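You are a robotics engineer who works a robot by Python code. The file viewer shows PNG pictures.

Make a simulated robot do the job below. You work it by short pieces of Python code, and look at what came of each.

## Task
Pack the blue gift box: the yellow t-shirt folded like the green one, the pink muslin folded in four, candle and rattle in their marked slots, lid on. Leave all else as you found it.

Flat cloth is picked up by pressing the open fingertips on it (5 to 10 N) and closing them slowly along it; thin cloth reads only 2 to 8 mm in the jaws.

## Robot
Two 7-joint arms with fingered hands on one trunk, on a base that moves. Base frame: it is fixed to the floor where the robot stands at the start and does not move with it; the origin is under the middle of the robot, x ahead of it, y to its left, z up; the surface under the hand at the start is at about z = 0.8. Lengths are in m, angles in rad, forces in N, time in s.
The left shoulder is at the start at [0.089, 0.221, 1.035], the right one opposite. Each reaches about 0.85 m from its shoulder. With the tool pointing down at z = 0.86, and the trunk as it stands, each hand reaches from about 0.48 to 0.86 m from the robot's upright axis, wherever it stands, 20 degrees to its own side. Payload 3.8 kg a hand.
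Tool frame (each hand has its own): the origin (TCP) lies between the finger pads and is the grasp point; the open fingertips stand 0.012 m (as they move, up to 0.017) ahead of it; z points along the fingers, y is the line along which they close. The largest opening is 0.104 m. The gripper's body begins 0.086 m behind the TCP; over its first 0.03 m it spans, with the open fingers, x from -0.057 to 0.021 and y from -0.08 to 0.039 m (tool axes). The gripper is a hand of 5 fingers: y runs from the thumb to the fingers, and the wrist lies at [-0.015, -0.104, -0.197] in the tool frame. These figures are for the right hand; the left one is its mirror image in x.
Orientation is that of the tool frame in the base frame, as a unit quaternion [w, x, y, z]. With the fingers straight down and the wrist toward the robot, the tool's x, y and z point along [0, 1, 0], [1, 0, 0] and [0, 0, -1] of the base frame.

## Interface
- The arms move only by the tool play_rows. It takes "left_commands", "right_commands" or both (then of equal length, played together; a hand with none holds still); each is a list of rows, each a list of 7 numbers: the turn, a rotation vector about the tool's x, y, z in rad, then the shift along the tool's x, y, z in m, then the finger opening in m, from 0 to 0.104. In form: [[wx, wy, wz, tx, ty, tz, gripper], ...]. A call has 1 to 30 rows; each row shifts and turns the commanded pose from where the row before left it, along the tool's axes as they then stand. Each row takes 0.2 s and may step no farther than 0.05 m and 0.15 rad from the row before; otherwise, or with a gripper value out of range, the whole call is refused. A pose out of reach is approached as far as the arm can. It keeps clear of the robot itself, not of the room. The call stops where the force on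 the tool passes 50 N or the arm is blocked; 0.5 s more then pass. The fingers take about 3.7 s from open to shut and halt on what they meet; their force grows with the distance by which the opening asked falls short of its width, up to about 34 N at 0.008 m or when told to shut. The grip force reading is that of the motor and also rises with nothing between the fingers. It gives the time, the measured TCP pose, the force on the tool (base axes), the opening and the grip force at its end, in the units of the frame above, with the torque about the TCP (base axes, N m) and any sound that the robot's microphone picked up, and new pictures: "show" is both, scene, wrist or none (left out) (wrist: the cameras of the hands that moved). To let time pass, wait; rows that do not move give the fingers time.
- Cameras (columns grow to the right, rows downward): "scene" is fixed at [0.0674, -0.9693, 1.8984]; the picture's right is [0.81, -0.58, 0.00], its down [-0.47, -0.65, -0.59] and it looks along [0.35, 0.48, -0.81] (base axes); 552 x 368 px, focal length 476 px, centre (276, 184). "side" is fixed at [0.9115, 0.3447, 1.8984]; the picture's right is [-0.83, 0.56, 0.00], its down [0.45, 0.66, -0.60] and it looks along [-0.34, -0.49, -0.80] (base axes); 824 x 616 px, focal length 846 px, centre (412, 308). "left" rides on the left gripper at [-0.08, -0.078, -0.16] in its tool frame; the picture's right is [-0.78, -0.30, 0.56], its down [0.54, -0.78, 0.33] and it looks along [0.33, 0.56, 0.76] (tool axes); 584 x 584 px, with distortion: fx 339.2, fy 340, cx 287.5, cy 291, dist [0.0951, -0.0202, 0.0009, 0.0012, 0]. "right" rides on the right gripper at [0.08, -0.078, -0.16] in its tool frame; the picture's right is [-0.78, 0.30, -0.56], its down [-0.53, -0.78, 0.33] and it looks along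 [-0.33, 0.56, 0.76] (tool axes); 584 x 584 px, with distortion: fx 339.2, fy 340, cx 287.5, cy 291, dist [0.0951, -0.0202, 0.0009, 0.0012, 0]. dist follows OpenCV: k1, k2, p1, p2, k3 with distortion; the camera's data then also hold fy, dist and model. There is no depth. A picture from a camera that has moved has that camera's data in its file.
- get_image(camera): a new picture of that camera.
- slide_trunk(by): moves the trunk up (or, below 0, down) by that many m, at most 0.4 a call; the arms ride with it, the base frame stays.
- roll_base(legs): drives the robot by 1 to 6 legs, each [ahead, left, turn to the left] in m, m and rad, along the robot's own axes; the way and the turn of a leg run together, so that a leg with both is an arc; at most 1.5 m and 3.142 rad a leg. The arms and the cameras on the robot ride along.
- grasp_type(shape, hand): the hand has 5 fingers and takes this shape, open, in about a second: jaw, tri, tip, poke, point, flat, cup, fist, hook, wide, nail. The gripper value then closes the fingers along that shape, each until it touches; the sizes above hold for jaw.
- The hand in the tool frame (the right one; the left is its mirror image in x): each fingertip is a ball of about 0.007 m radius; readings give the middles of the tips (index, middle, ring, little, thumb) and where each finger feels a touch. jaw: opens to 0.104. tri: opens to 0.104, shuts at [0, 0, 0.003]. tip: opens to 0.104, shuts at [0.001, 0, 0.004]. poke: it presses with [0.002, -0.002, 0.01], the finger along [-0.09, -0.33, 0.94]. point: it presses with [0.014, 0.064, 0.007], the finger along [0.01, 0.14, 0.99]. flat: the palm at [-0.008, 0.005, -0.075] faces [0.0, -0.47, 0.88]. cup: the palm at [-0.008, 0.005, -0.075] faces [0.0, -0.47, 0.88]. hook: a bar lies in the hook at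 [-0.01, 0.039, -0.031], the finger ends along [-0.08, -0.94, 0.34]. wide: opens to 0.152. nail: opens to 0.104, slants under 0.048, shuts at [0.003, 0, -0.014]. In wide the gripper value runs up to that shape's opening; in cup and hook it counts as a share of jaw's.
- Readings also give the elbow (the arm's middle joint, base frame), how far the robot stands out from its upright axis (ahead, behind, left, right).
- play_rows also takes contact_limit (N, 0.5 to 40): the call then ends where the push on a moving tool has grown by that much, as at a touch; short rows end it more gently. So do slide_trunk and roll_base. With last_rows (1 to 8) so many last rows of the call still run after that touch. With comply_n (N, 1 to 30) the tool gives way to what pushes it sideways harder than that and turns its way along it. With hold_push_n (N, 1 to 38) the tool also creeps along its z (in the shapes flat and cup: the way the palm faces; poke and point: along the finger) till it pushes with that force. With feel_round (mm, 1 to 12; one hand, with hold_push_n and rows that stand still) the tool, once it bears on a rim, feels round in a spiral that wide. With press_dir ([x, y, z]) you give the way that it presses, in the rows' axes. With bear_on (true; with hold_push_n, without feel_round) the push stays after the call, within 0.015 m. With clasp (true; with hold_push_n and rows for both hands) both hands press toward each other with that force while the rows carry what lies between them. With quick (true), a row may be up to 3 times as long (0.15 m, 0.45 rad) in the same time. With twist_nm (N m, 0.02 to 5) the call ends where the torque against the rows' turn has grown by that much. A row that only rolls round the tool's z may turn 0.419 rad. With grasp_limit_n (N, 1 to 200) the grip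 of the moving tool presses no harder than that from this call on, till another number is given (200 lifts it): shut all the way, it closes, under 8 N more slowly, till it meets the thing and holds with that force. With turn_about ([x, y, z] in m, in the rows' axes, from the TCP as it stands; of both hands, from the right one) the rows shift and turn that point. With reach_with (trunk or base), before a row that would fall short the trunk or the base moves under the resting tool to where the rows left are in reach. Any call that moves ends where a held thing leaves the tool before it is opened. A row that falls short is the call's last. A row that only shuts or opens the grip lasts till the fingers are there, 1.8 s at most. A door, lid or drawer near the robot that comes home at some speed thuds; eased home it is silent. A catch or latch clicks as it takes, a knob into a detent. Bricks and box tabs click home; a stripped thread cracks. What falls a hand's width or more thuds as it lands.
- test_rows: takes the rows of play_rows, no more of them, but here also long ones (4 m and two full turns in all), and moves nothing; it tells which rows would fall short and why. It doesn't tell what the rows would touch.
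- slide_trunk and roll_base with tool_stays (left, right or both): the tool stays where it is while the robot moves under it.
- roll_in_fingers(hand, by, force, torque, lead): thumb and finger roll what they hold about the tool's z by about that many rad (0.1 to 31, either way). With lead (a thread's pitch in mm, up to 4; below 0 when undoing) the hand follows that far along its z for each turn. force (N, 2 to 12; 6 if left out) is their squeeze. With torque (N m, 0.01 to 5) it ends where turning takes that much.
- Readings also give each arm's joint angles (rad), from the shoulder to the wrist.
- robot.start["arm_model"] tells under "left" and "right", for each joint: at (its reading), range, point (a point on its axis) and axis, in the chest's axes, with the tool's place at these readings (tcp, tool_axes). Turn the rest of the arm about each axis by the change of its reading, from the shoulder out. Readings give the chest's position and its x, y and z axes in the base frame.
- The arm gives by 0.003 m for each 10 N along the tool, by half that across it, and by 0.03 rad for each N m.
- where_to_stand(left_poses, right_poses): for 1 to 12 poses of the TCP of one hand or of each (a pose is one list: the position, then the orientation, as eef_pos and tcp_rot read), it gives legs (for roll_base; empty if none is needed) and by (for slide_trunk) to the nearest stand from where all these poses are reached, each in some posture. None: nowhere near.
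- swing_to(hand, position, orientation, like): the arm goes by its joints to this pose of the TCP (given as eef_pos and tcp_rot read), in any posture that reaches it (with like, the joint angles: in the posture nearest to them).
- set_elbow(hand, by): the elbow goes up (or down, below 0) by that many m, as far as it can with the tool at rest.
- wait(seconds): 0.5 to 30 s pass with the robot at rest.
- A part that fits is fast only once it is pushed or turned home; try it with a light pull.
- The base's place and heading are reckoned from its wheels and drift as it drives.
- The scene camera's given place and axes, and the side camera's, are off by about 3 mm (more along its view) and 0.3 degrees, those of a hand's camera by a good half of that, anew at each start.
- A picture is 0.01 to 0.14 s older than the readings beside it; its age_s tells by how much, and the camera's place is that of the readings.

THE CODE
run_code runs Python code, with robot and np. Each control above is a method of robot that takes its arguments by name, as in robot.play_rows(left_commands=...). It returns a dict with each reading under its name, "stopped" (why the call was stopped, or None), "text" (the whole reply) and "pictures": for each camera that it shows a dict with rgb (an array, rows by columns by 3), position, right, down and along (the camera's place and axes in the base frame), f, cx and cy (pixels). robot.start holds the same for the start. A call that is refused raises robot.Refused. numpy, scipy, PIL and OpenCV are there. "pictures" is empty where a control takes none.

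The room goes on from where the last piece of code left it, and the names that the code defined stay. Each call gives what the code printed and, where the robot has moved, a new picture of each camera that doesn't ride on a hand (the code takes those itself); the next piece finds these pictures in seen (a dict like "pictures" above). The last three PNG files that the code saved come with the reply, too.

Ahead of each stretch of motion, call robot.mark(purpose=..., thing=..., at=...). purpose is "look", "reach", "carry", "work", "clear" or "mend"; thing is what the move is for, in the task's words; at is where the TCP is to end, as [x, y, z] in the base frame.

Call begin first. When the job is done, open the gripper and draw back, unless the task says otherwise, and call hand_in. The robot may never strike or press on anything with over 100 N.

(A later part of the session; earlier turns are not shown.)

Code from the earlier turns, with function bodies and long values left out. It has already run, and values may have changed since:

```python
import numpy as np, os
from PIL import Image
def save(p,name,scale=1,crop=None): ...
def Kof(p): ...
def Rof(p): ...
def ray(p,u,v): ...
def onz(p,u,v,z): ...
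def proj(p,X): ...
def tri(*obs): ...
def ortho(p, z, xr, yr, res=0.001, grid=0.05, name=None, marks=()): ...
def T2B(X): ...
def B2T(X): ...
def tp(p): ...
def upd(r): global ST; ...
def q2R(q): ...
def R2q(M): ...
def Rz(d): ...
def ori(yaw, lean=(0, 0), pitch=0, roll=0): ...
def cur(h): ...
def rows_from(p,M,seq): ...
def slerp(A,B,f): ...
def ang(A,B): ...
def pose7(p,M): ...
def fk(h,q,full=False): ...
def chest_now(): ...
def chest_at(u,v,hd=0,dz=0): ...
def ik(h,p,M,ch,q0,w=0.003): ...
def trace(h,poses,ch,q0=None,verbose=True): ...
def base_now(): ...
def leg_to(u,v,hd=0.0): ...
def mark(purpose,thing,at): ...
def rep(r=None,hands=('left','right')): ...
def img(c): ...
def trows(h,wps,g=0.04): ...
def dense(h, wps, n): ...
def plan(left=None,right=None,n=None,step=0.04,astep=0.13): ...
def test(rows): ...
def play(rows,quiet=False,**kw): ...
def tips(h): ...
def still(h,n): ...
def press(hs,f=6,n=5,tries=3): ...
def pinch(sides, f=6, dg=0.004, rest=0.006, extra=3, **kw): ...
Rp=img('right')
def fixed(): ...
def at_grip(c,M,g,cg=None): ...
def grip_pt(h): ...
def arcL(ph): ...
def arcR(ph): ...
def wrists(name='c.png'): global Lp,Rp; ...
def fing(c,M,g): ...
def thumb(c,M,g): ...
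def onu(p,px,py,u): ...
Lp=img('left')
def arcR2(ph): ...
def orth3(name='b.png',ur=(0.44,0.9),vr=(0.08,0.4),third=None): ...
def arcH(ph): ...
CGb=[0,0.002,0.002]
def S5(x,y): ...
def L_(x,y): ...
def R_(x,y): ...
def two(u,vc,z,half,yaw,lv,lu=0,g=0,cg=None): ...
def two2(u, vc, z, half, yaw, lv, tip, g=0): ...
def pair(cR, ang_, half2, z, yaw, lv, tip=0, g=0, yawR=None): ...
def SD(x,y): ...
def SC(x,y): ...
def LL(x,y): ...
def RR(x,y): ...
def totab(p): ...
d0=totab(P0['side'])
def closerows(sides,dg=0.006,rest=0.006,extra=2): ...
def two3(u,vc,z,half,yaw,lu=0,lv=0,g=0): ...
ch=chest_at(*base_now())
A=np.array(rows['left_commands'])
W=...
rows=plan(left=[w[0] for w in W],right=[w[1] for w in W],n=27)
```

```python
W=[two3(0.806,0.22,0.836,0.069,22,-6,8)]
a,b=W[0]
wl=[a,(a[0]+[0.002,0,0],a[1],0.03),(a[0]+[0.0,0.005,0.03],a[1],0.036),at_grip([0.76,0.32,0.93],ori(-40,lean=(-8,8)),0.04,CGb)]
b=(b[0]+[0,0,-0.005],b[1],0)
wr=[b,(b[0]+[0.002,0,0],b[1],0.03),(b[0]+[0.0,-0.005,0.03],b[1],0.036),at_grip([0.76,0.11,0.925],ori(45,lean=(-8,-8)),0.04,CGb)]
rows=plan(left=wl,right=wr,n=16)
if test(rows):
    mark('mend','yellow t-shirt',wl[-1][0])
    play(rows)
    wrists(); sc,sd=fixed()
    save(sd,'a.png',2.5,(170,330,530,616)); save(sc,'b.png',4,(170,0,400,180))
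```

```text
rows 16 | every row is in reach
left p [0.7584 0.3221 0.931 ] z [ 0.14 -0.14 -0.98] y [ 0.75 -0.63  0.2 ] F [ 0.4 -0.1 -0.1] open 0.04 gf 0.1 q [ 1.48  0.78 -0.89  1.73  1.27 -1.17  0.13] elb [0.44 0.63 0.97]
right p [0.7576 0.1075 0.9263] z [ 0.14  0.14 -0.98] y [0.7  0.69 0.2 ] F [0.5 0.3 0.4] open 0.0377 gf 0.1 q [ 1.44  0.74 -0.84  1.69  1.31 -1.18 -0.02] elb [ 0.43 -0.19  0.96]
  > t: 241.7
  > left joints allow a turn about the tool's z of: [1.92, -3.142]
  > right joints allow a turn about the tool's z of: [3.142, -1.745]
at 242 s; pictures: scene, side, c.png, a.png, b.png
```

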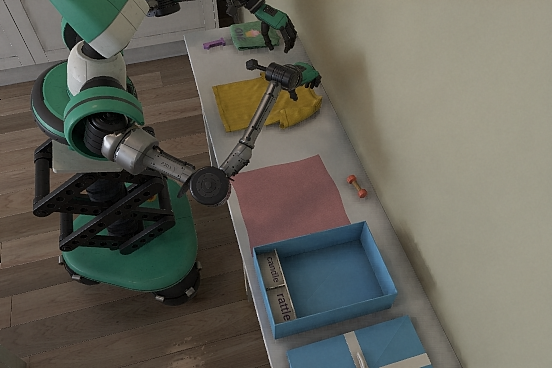

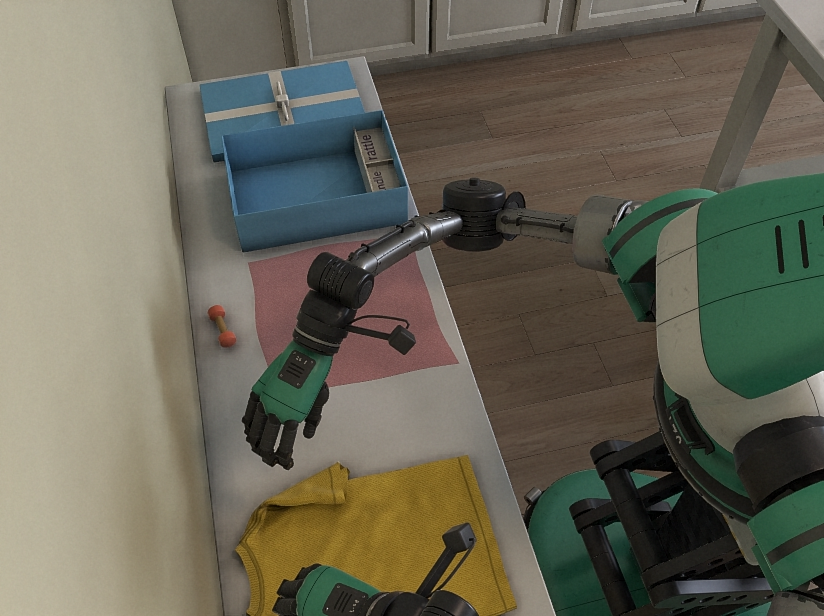

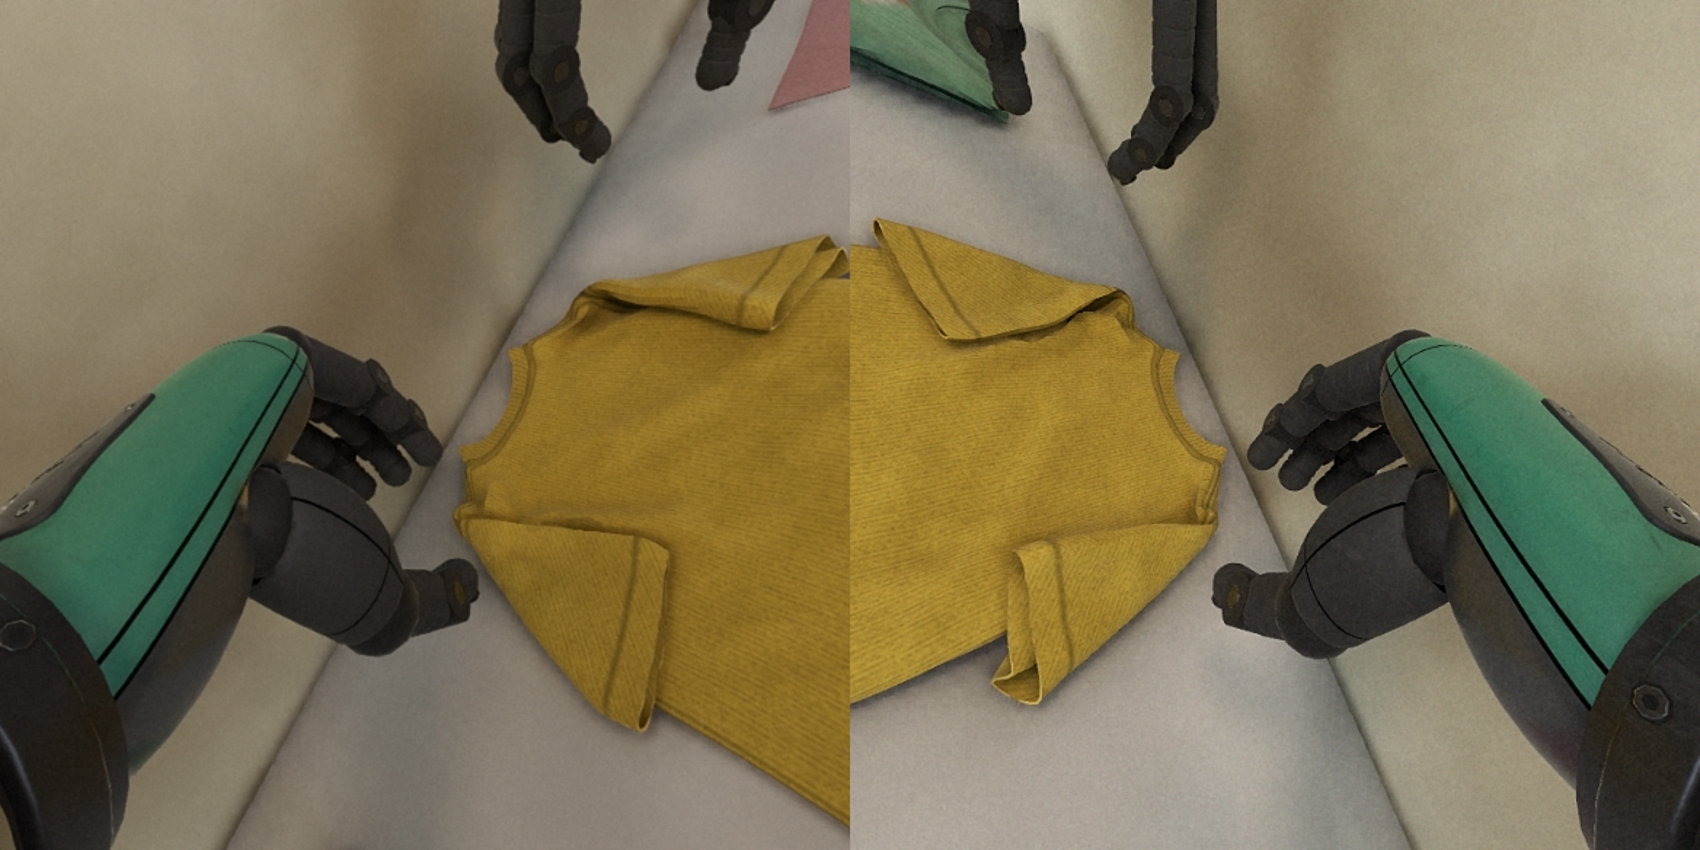

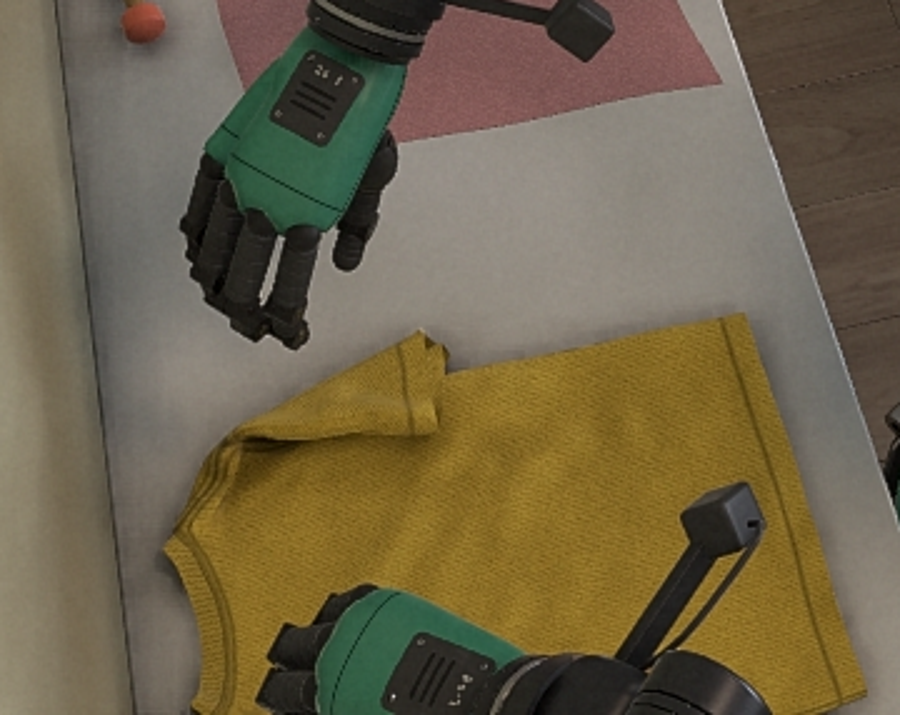

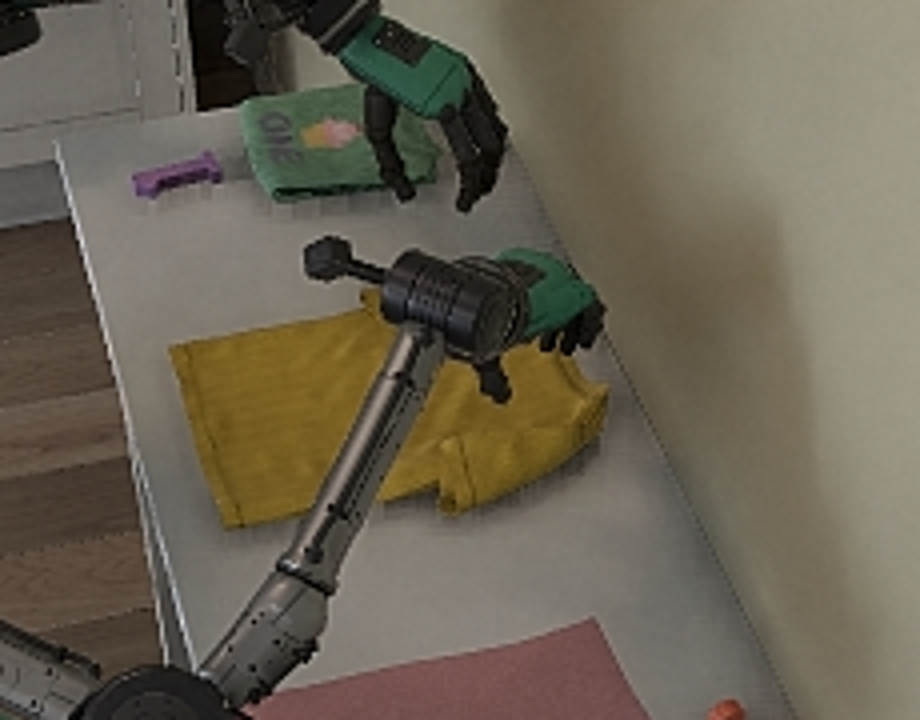

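```python
def SD(x,y): return (sd,170+x/2.5,330+y/2.5)
print('collar R',tri(LL(508,348),RR(1225,452),SD(163,550)))
print('collar L',tri(LL(461,448),RR(1179,352)))
print('R cuff top',tri(LL(773,329),RR(1014,548),SD(437,433)))
print('R cuff out',tri(LL(830,236),RR(1037,703),SD(420,330)))
print('L cuff top',tri(LL(669,548),RR(946,338)))
print('L cuff out',tri(LL(644,730),RR(877,219)))
print('hem R',onz(*SD(744,313),0.805),'hem L',onz(*SD(866,694),0.805))
ims=[ortho(p,0.806,(0.47,0.89),(0.03,0.41),0.0007) for p in (sd,Lp,Rp)]
Image.fromarray(np.hstack(ims)).save('c.png')
```

```text
collar R (array([0.8649, 0.1771, 0.8148]), [0.0077, 0.0056, 0.0047])
collar L (array([0.8637, 0.2606, 0.8145]), [0.0039, 0.0039])
R cuff top (array([0.7114, 0.1505, 0.8167]), [0.0031, 0.0016, 0.0032])
R cuff out (array([0.7072, 0.0844, 0.8093]), [0.0038, 0.003, 0.0025])
L cuff top (array([0.7172, 0.2743, 0.8079]), [0.0027, 0.0027])
L cuff out (array([0.7029, 0.3529, 0.8071]), [0.0003, 0.0003])
hem R [0.5253 0.1198 0.805 ] hem L [0.5256 0.341  0.805 ]
at 242 s; pictures: c.png
```

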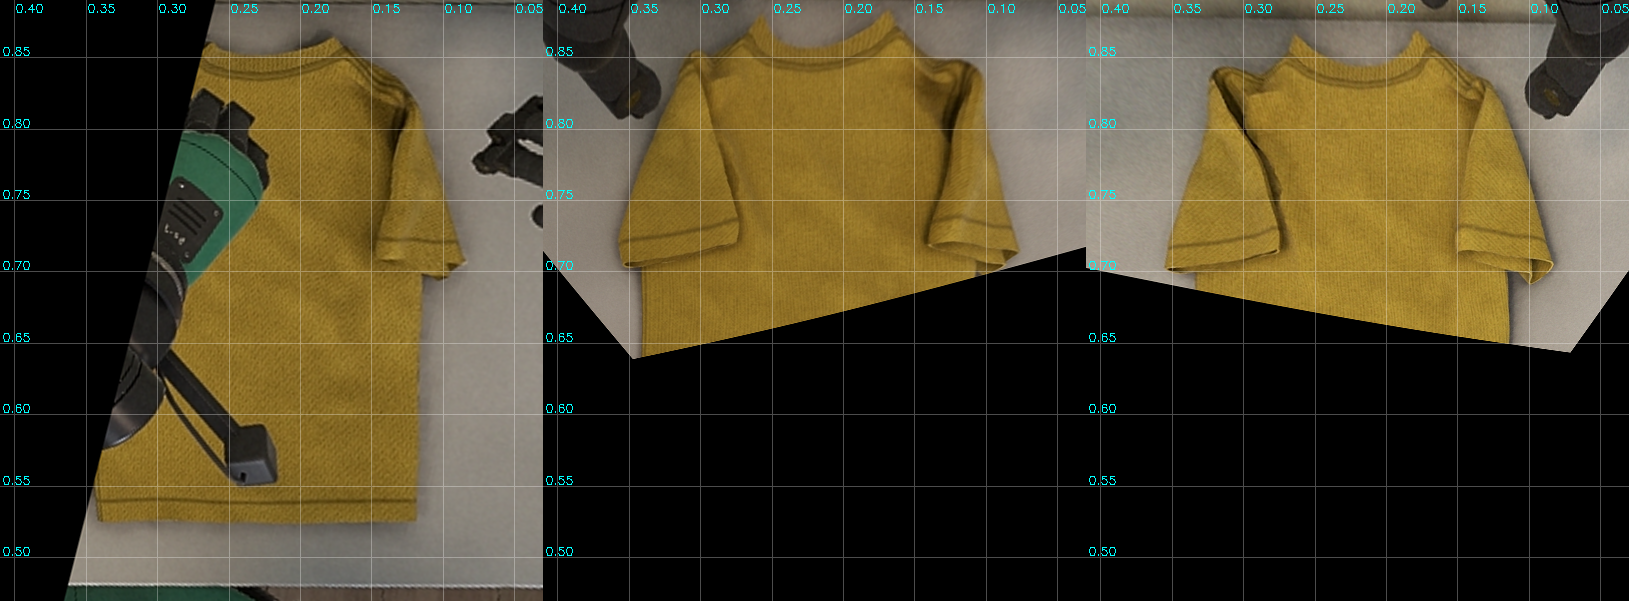

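```python
print(onz(sc,170+168/4,345/4,0.805),onz(sc,170+225/4,530/4,0.805))
save(sd,'a.png',6,(330,440,530,616))
Image.fromarray(np.hstack([np.array(Image.fromarray(Lp['rgb'][430:584,400:584].astype(np.uint8)).resize((920,770),Image.BICUBIC)),np.array(Image.fromarray(Rp['rgb'][380:534,0:184].astype(np.uint8)).resize((920,770),Image.BICUBIC))])).save('b.png')
save(d0,'c.png',5,(300,400,560,616))
```

```text
[0.5176 0.3398 0.805 ] [0.5195 0.1213 0.805 ]
at 242 s; pictures: a.png, b.png, c.png
```

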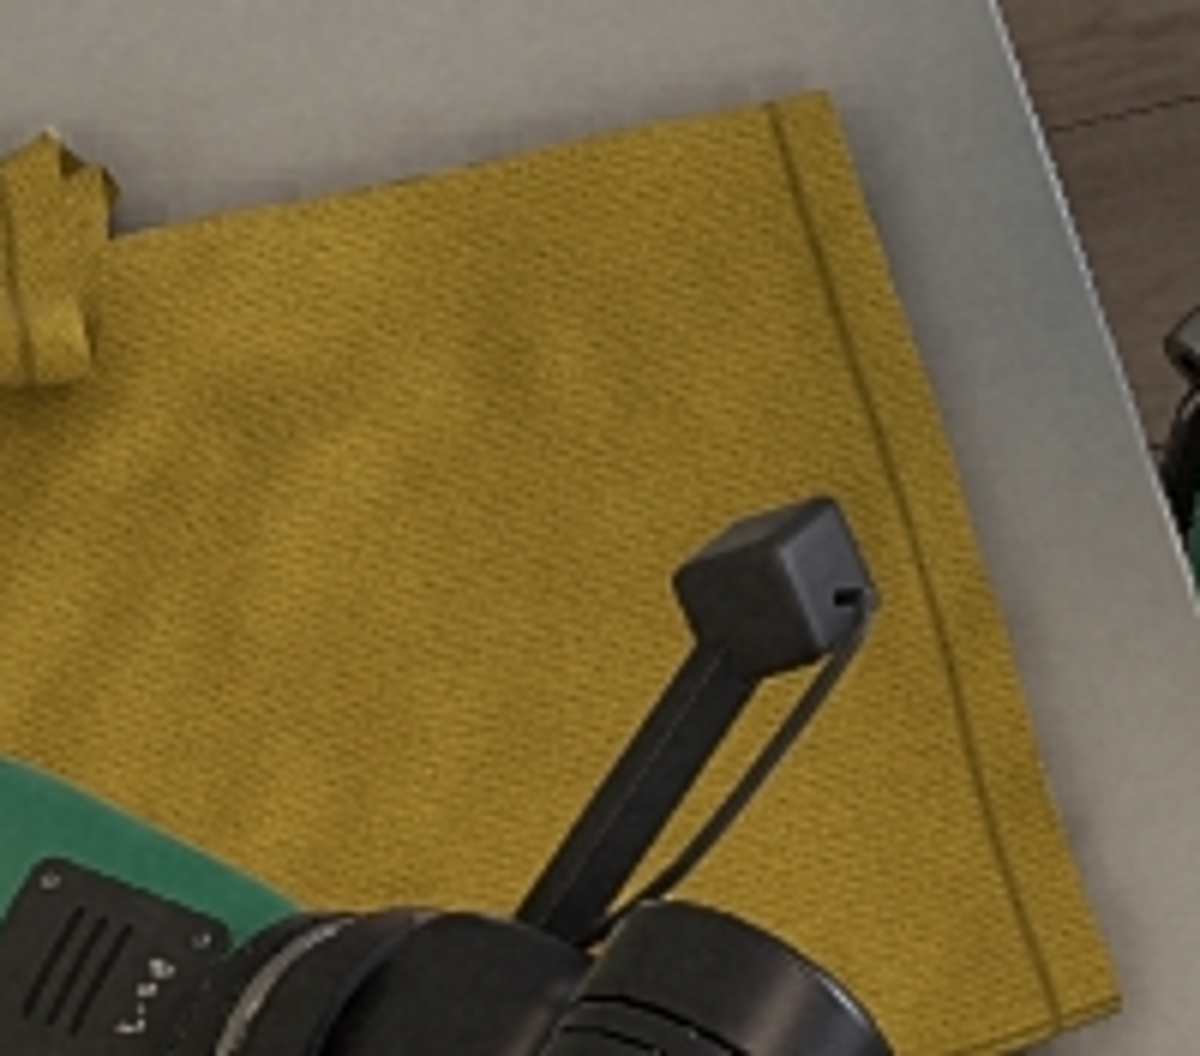

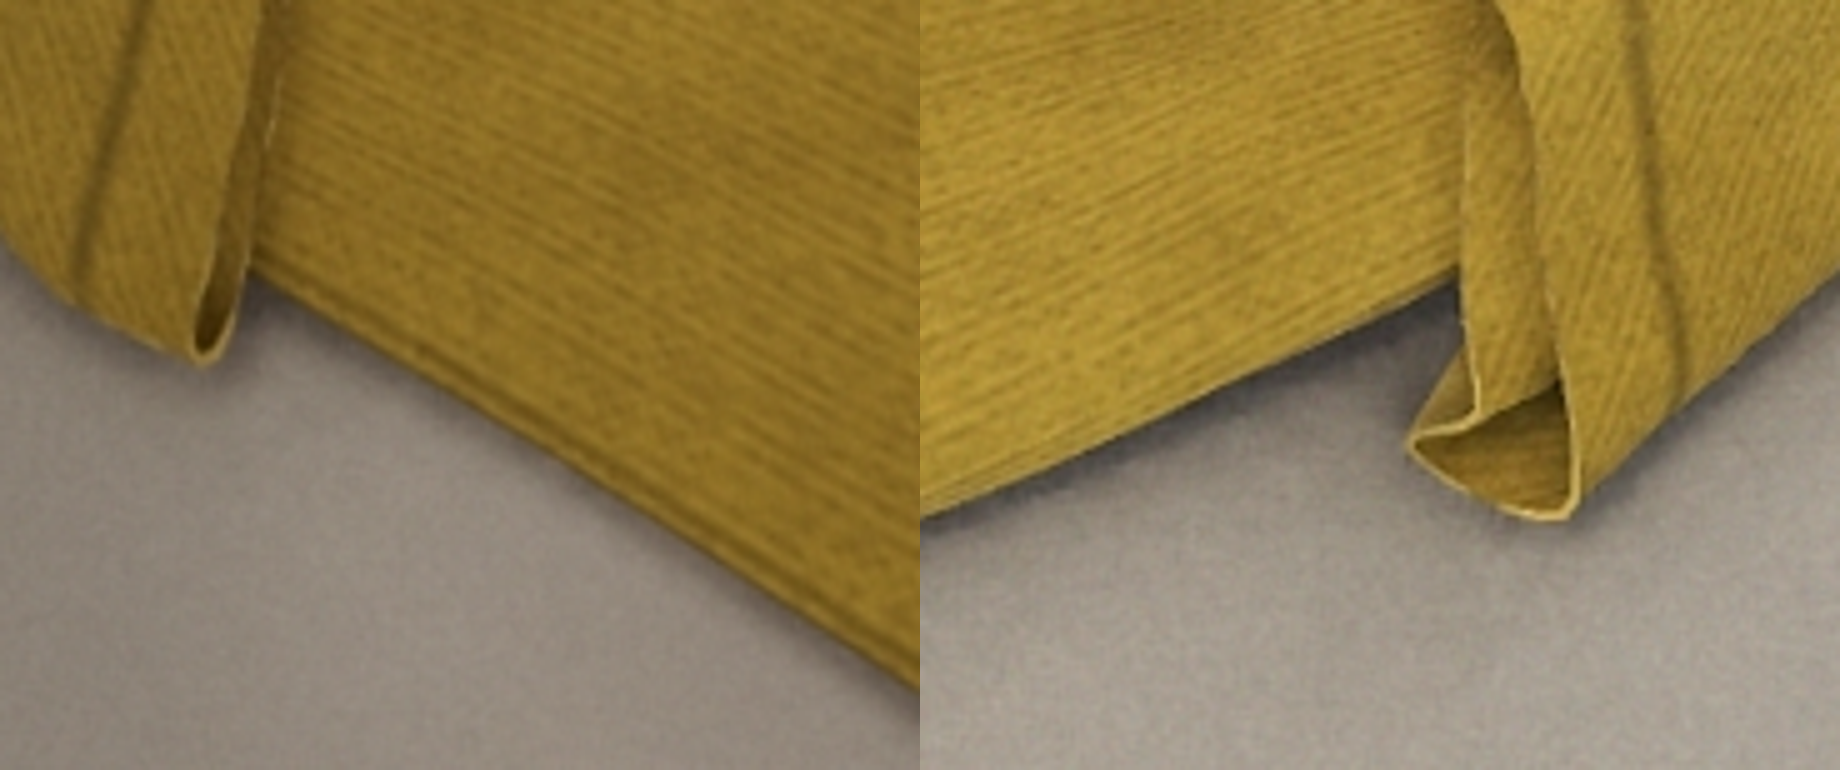

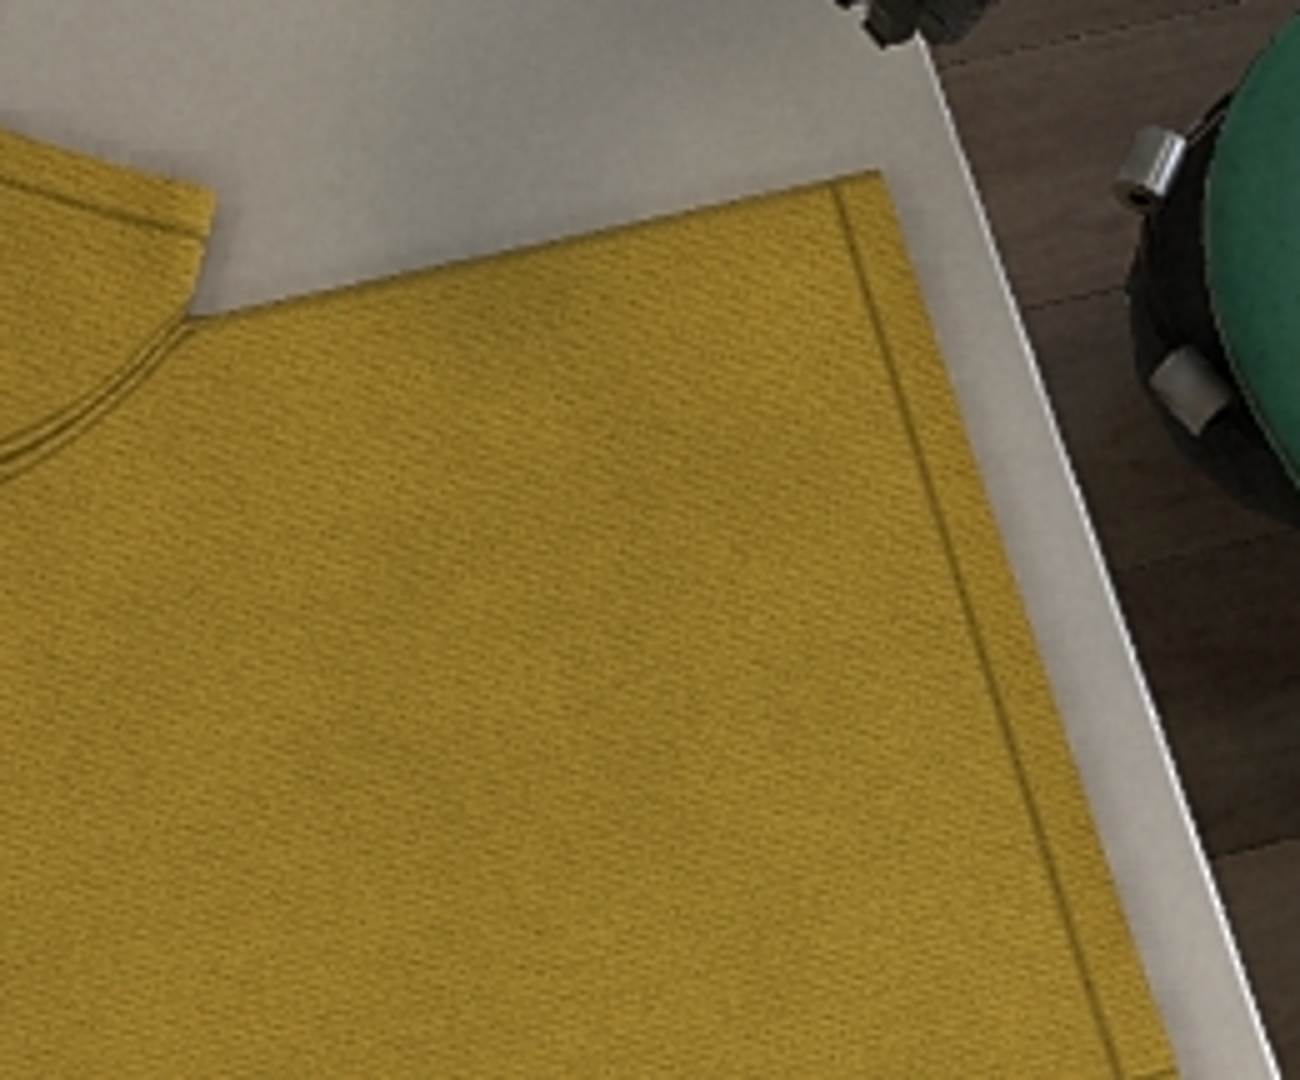

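```python
MLs=ori(-22,pitch=0); MRs=ori(22,pitch=0)
tL=np.array([0.698,0.297,0.8185]); tR=np.array([0.692,0.129,0.8155])
wl=[thumb(tL+[0.01,0.005,0.05],MLs,0.036),thumb(tL,MLs,0.034)]
wr=[thumb(tR+[0.01,-0.005,0.05],MRs,0.036),thumb(tR,MRs,0.034)]
rows=plan(left=wl,right=wr,n=10)
if test(rows):
    mark('reach','yellow t-shirt',wl[-1][0])
    play(rows)
    print(tips('left'),tips('right'))
    wrists()
```

```text
rows 10 | every row is in reach
left p [0.7208 0.288  0.8213] z [ 0. -0. -1.] y [ 0.93 -0.38  0.  ] F [ 0.  -0.1 -0.3] open 0.0357 gf 0.1 q [ 1.42  0.7  -1.1   1.86  0.9  -1.31  0.66] elb [0.45 0.6  0.94]
right p [0.7156 0.1392 0.8177] z [ 0.  0. -1.] y [0.93 0.37 0.  ] F [0.2 0.2 0.8] open 0.0331 gf 0.1 q [ 1.37  0.69 -1.06  1.87  0.88 -1.32  0.64] elb [ 0.44 -0.17  0.93]
  > t: 244.2
  > left joints allow a turn about the tool's z of: [2.269, -2.793]
  > right joints allow a turn about the tool's z of: [2.793, -2.443]
[[0.7413 0.2739 0.8178]
 [0.7475 0.2891 0.8175]
 [0.755  0.3055 0.8215]
 [0.7615 0.3169 0.8335]
 [0.6982 0.2976 0.8185]] [[0.7366 0.1538 0.8136]
 [0.7421 0.138  0.814 ]
 [0.7488 0.1222 0.8176]
 [0.7557 0.1097 0.8295]
 [0.6928 0.1298 0.8149]]
at 244 s; pictures: scene, side, c.png
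```

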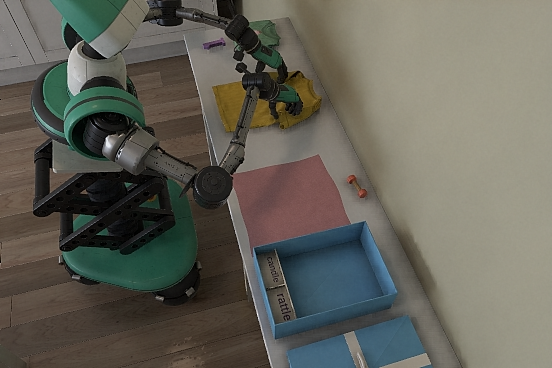

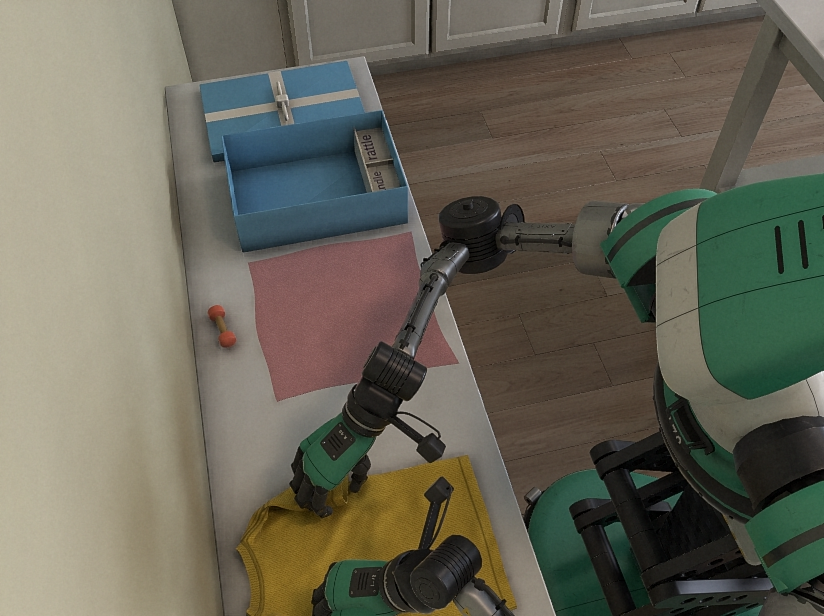

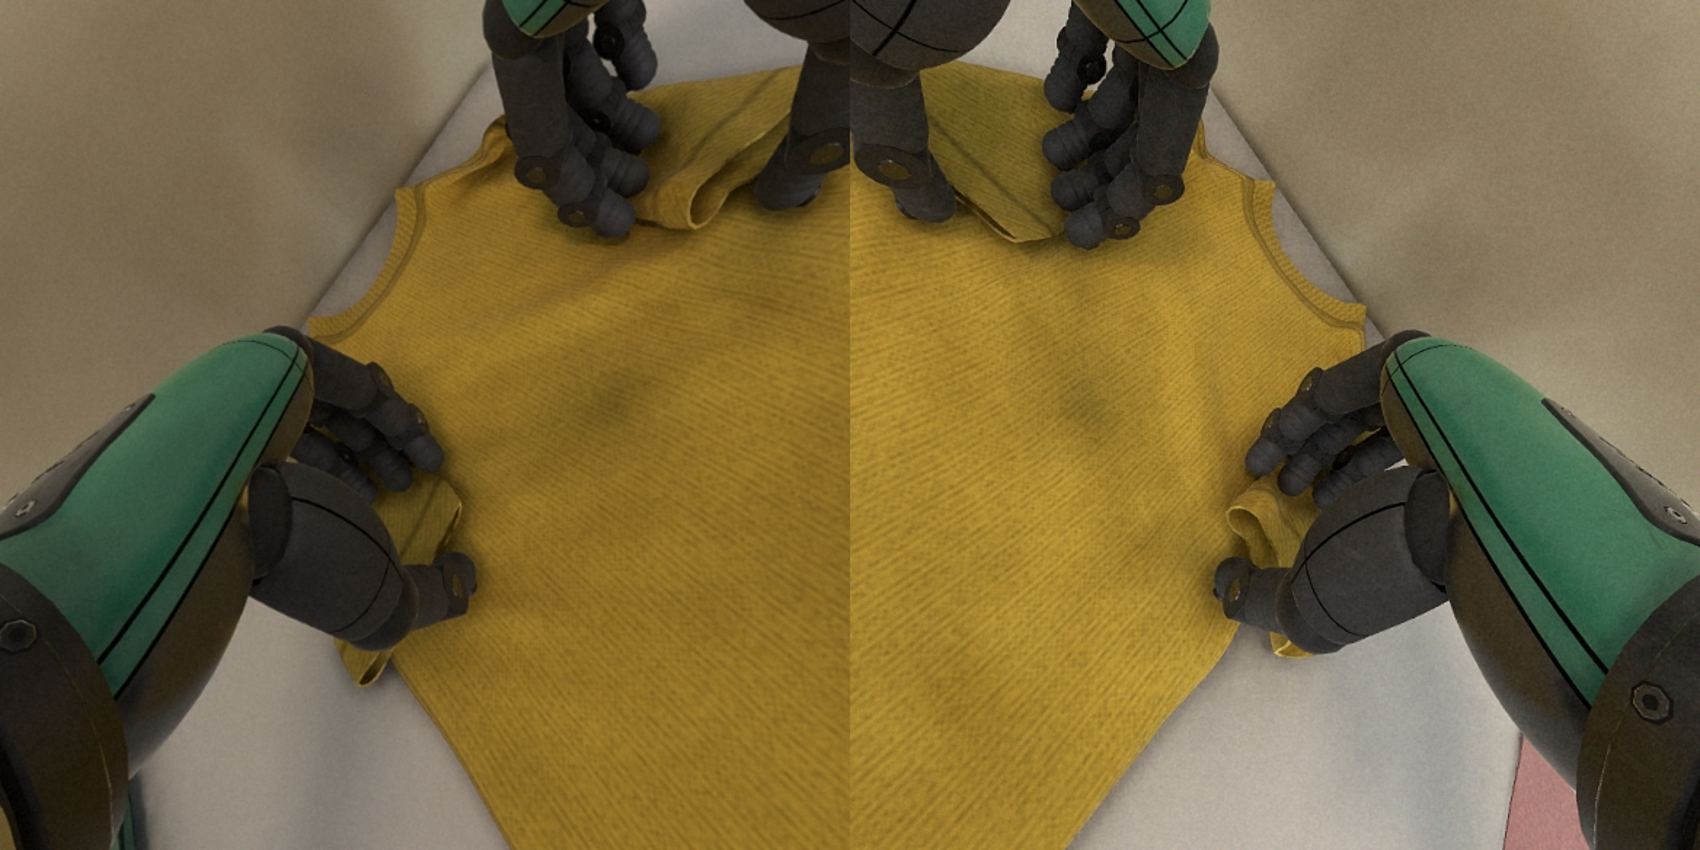

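```python
rows=closerows({'left':0.5,'right':0.4})
rows['left_commands'][0][5]=0.002
rows['right_commands'][0][5]=-0.003
rows['left_commands'][4][5]=-0.002; rows['left_commands'][5][5]=-0.001
rows['right_commands'][4][5]=-0.001; rows['right_commands'][5][5]=-0.001
mark('work','yellow t-shirt',cur('left')[0])
play(rows)
print(tips('left'),tips('right'))
wrists()
```

```text
left p [0.7276 0.285  0.8225] z [ 0. -0. -1.] y [ 0.93 -0.38  0.  ] F [-0.2 -0.1 -0.5] open 0.0 gf 24.8 q [ 1.42  0.68 -1.1   1.82  0.9  -1.31  0.65] elb [0.45 0.6  0.94]
right p [0.7207 0.1415 0.8225] z [ 0. -0. -1.] y [0.93 0.37 0.  ] F [-0.2  0.2  0.7] open 0.0049 gf 25.2 q [ 1.38  0.67 -1.05  1.84  0.88 -1.33  0.63] elb [ 0.44 -0.17  0.93]
  > t: 247.0
  > left_mean force: [-0.19, 0.01, -0.36]
  > right_mean force: [0.12, 0.13, 0.49]
  > left joints allow a turn about the tool's z of: [2.269, -2.618]
  > right joints allow a turn about the tool's z of: [2.793, -2.269]
[[0.7285 0.2773 0.817 ]
 [0.7297 0.2939 0.819 ]
 [0.7382 0.3113 0.8228]
 [0.7452 0.3233 0.8349]
 [0.7265 0.2855 0.8205]] [[0.7303 0.1481 0.8184]
 [0.7331 0.1347 0.8198]
 [0.7349 0.1168 0.8229]
 [0.7421 0.1034 0.8348]
 [0.7209 0.1437 0.8243]]
at 247 s; pictures: scene, side, c.png
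```

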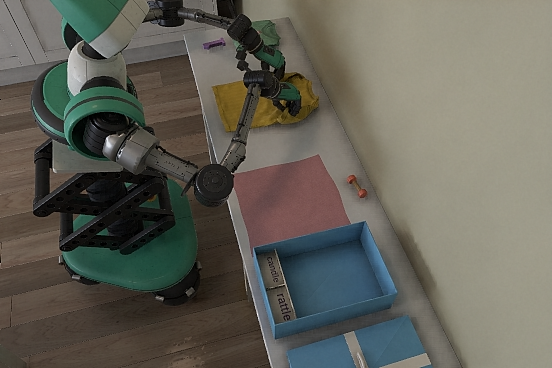

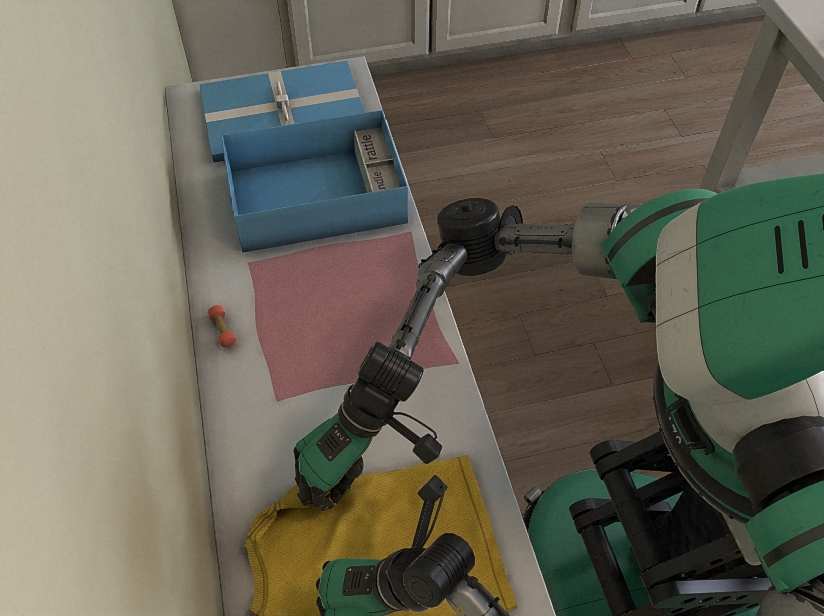

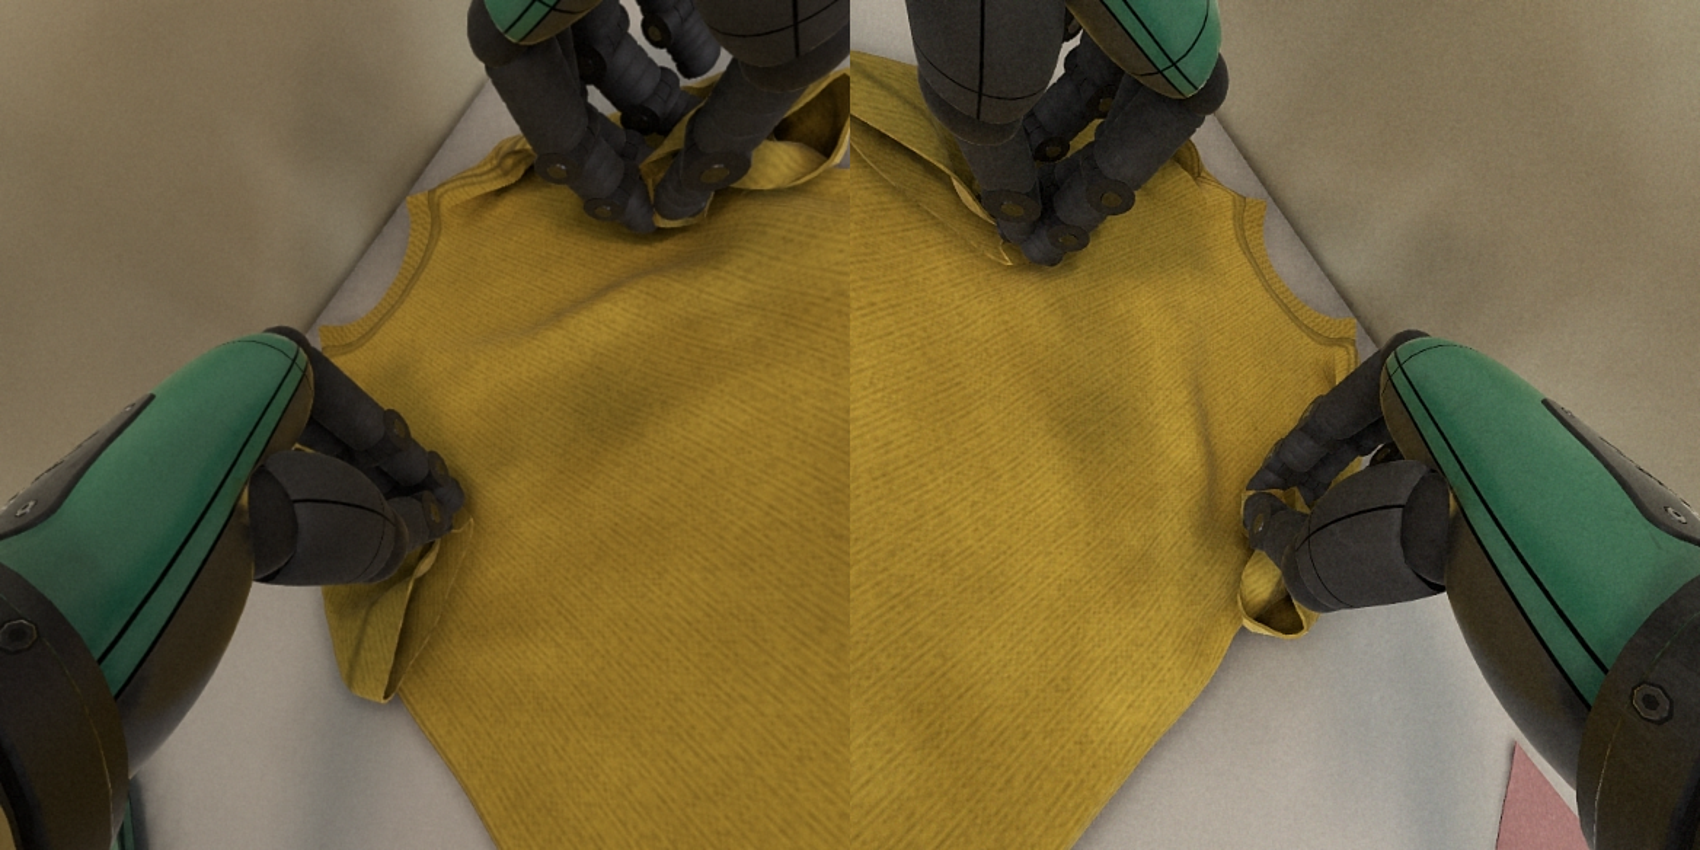

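```python
wl=[at_grip([0.74,0.32,0.875],ori(-12,lean=(0,0)),0,CGb),at_grip([0.76,0.385,0.895],ori(0,lean=(-5,0)),0,CGb)]
wr=[at_grip([0.74,0.115,0.885],ori(10),0,CGb),at_grip([0.76,0.095,0.935],ori(-5,lean=(-5,0)),0,CGb)]
rows=plan(left=wl,right=wr,n=7)
if test(rows):
    mark('work','yellow t-shirt',wr[-1][0])
    play(rows)
    wrists(); sc,sd=fixed()
    save(sd,'a.png',2.5,(170,330,530,616)); save(sc,'b.png',4,(170,0,400,180))
```

```text
rows 7 | every row is in reach
left p [0.7572 0.3856 0.8971] z [ 0.08 -0.   -1.  ] y [ 1.   -0.    0.08] F [-0.2 -0.1 -0.7] open 0.0 gf 3.3 q [ 1.51  0.82 -1.    1.85  0.85 -1.46  0.87] elb [0.43 0.63 0.97]
right p [0.7579 0.0946 0.9372] z [ 0.09 -0.   -1.  ] y [ 0.99 -0.09  0.09] F [0.  0.2 0.4] open 0.0049 gf 25.2 q [ 1.59  0.61 -0.99  1.77  0.78 -1.64  0.96] elb [ 0.46 -0.15  0.98]
  > t: 249.1
  > left joints allow a turn about the tool's z of: [2.443, -2.443]
  > right joints allow a turn about the tool's z of: [2.094, -2.443]
at 250 s; pictures: scene, side, c.png, a.png, b.png
```

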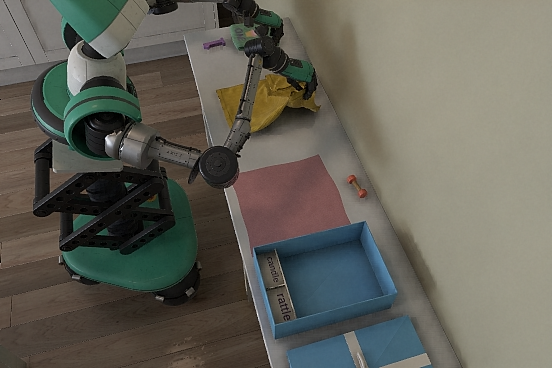

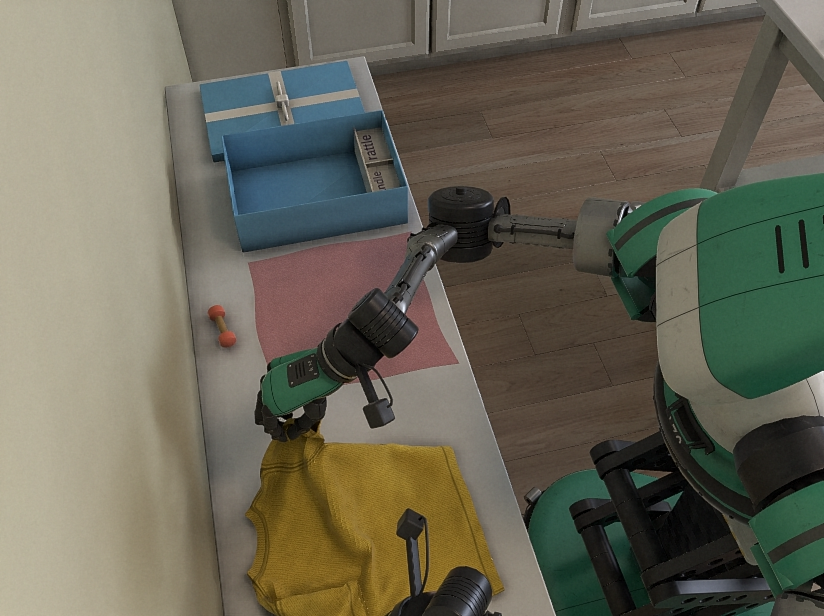

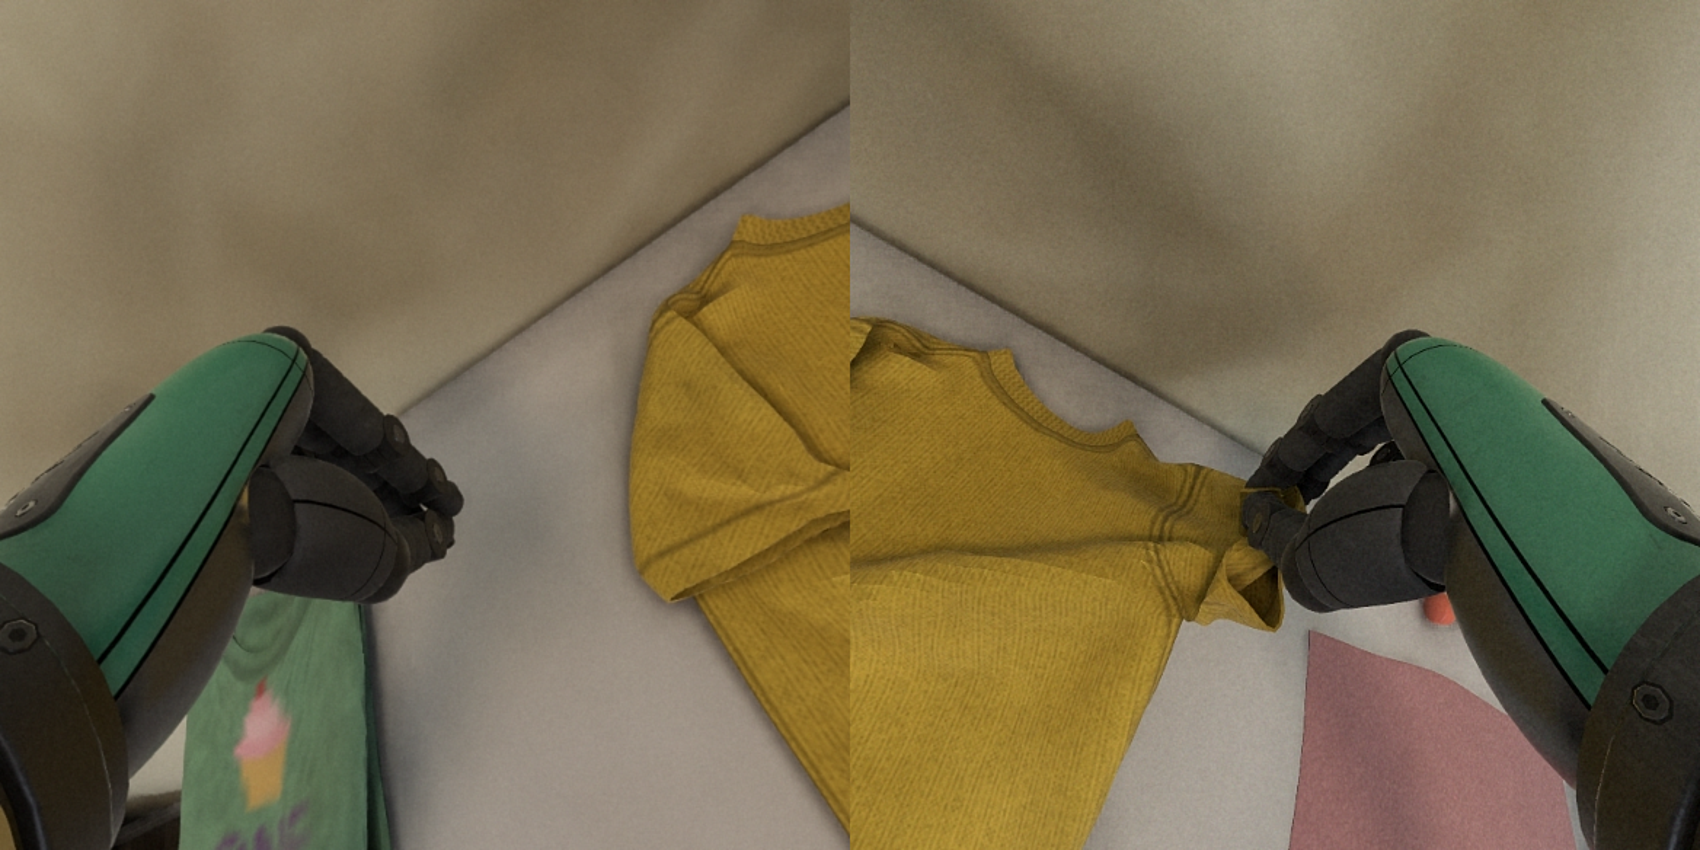

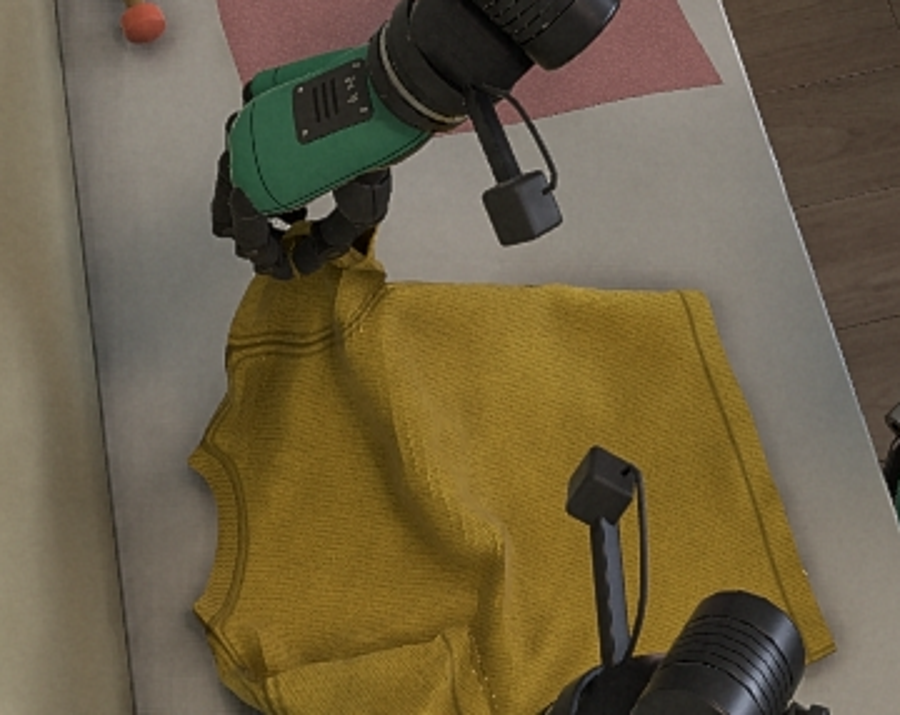

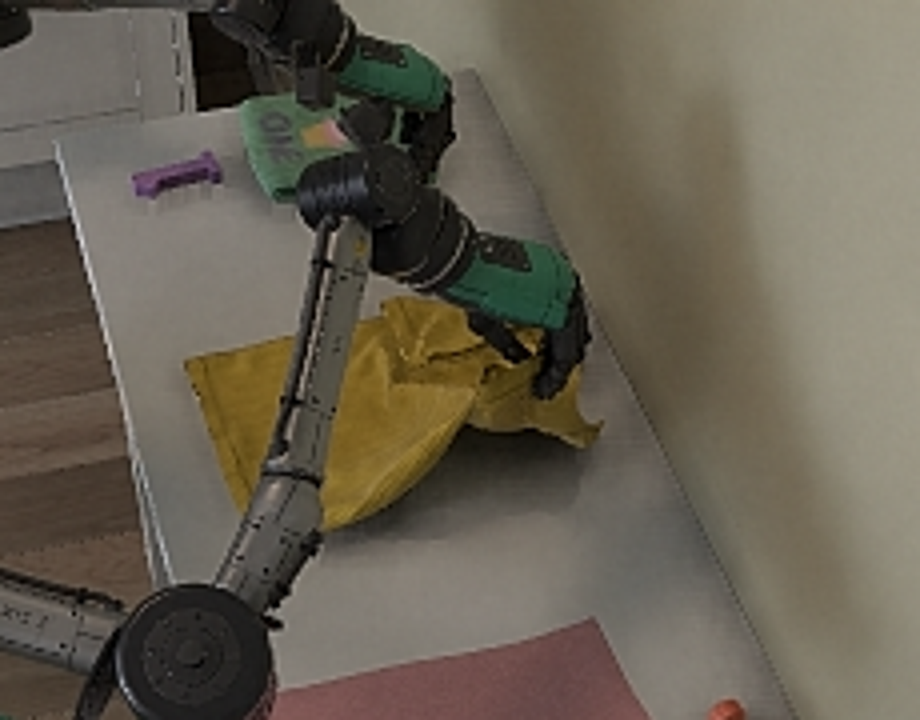

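```python
cR=tri(SD(189,462),RR(1131,421))[0]; cL=tri(SD(192,610),RR(1010,350),LL(746,216))[0]
print(cR,cL,onz(*SD(836,652),0.805),onz(*SD(706,293),0.81))
vc=(cR[1]+cL[1])/2; print(vc)
wr=[at_grip([0.765,0.14,0.95],ori(-8,lean=(-5,0)),0,CGb),at_grip([0.765,0.19,0.935],ori(-8,lean=(-5,0)),0,CGb)]
wl=[at_grip([0.70,0.385,0.905],ori(-35,lean=(0,5)),0.036,CGb)]
rows=plan(left=wl,right=wr,n=7)
if test(rows):
    mark('work','yellow t-shirt',wr[-1][0])
    play(rows)
    wrists(); sc,sd=fixed()
    save(sd,'a.png',2.5,(170,330,530,616)); save(sc,'b.png',4,(170,0,400,180))
```

```text
[0.8445 0.1331 0.8135] [0.8544 0.2121 0.8139] [0.5338 0.3168 0.805 ] [0.5437 0.1047 0.81  ]
0.17264243997855316
rows 7 | every row is in reach
left p [0.6988 0.3856 0.9072] z [ 0.   -0.08 -1.  ] y [ 0.82 -0.57  0.05] F [-0.2 -0.2 -0.4] open 0.0342 gf 0.1 q [ 1.41  1.   -0.85  1.91  1.38 -1.27  0.21] elb [0.39 0.67 0.98]
right p [0.7632 0.1905 0.9359] z [ 0.09  0.   -1.  ] y [ 0.99 -0.14  0.09] F [-0.   0.1  0.6] open 0.0049 gf 24.7 q [ 1.67  0.33 -1.09  1.6   0.68 -1.71  1.12] elb [ 0.5  -0.08  1.  ]
  > t: 252.1
  > left joints allow a turn about the tool's z of: [2.793, -3.142]
  > right joints allow a turn about the tool's z of: [1.571, -2.269]
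at 252 s; pictures: scene, side, c.png, a.png, b.png
```

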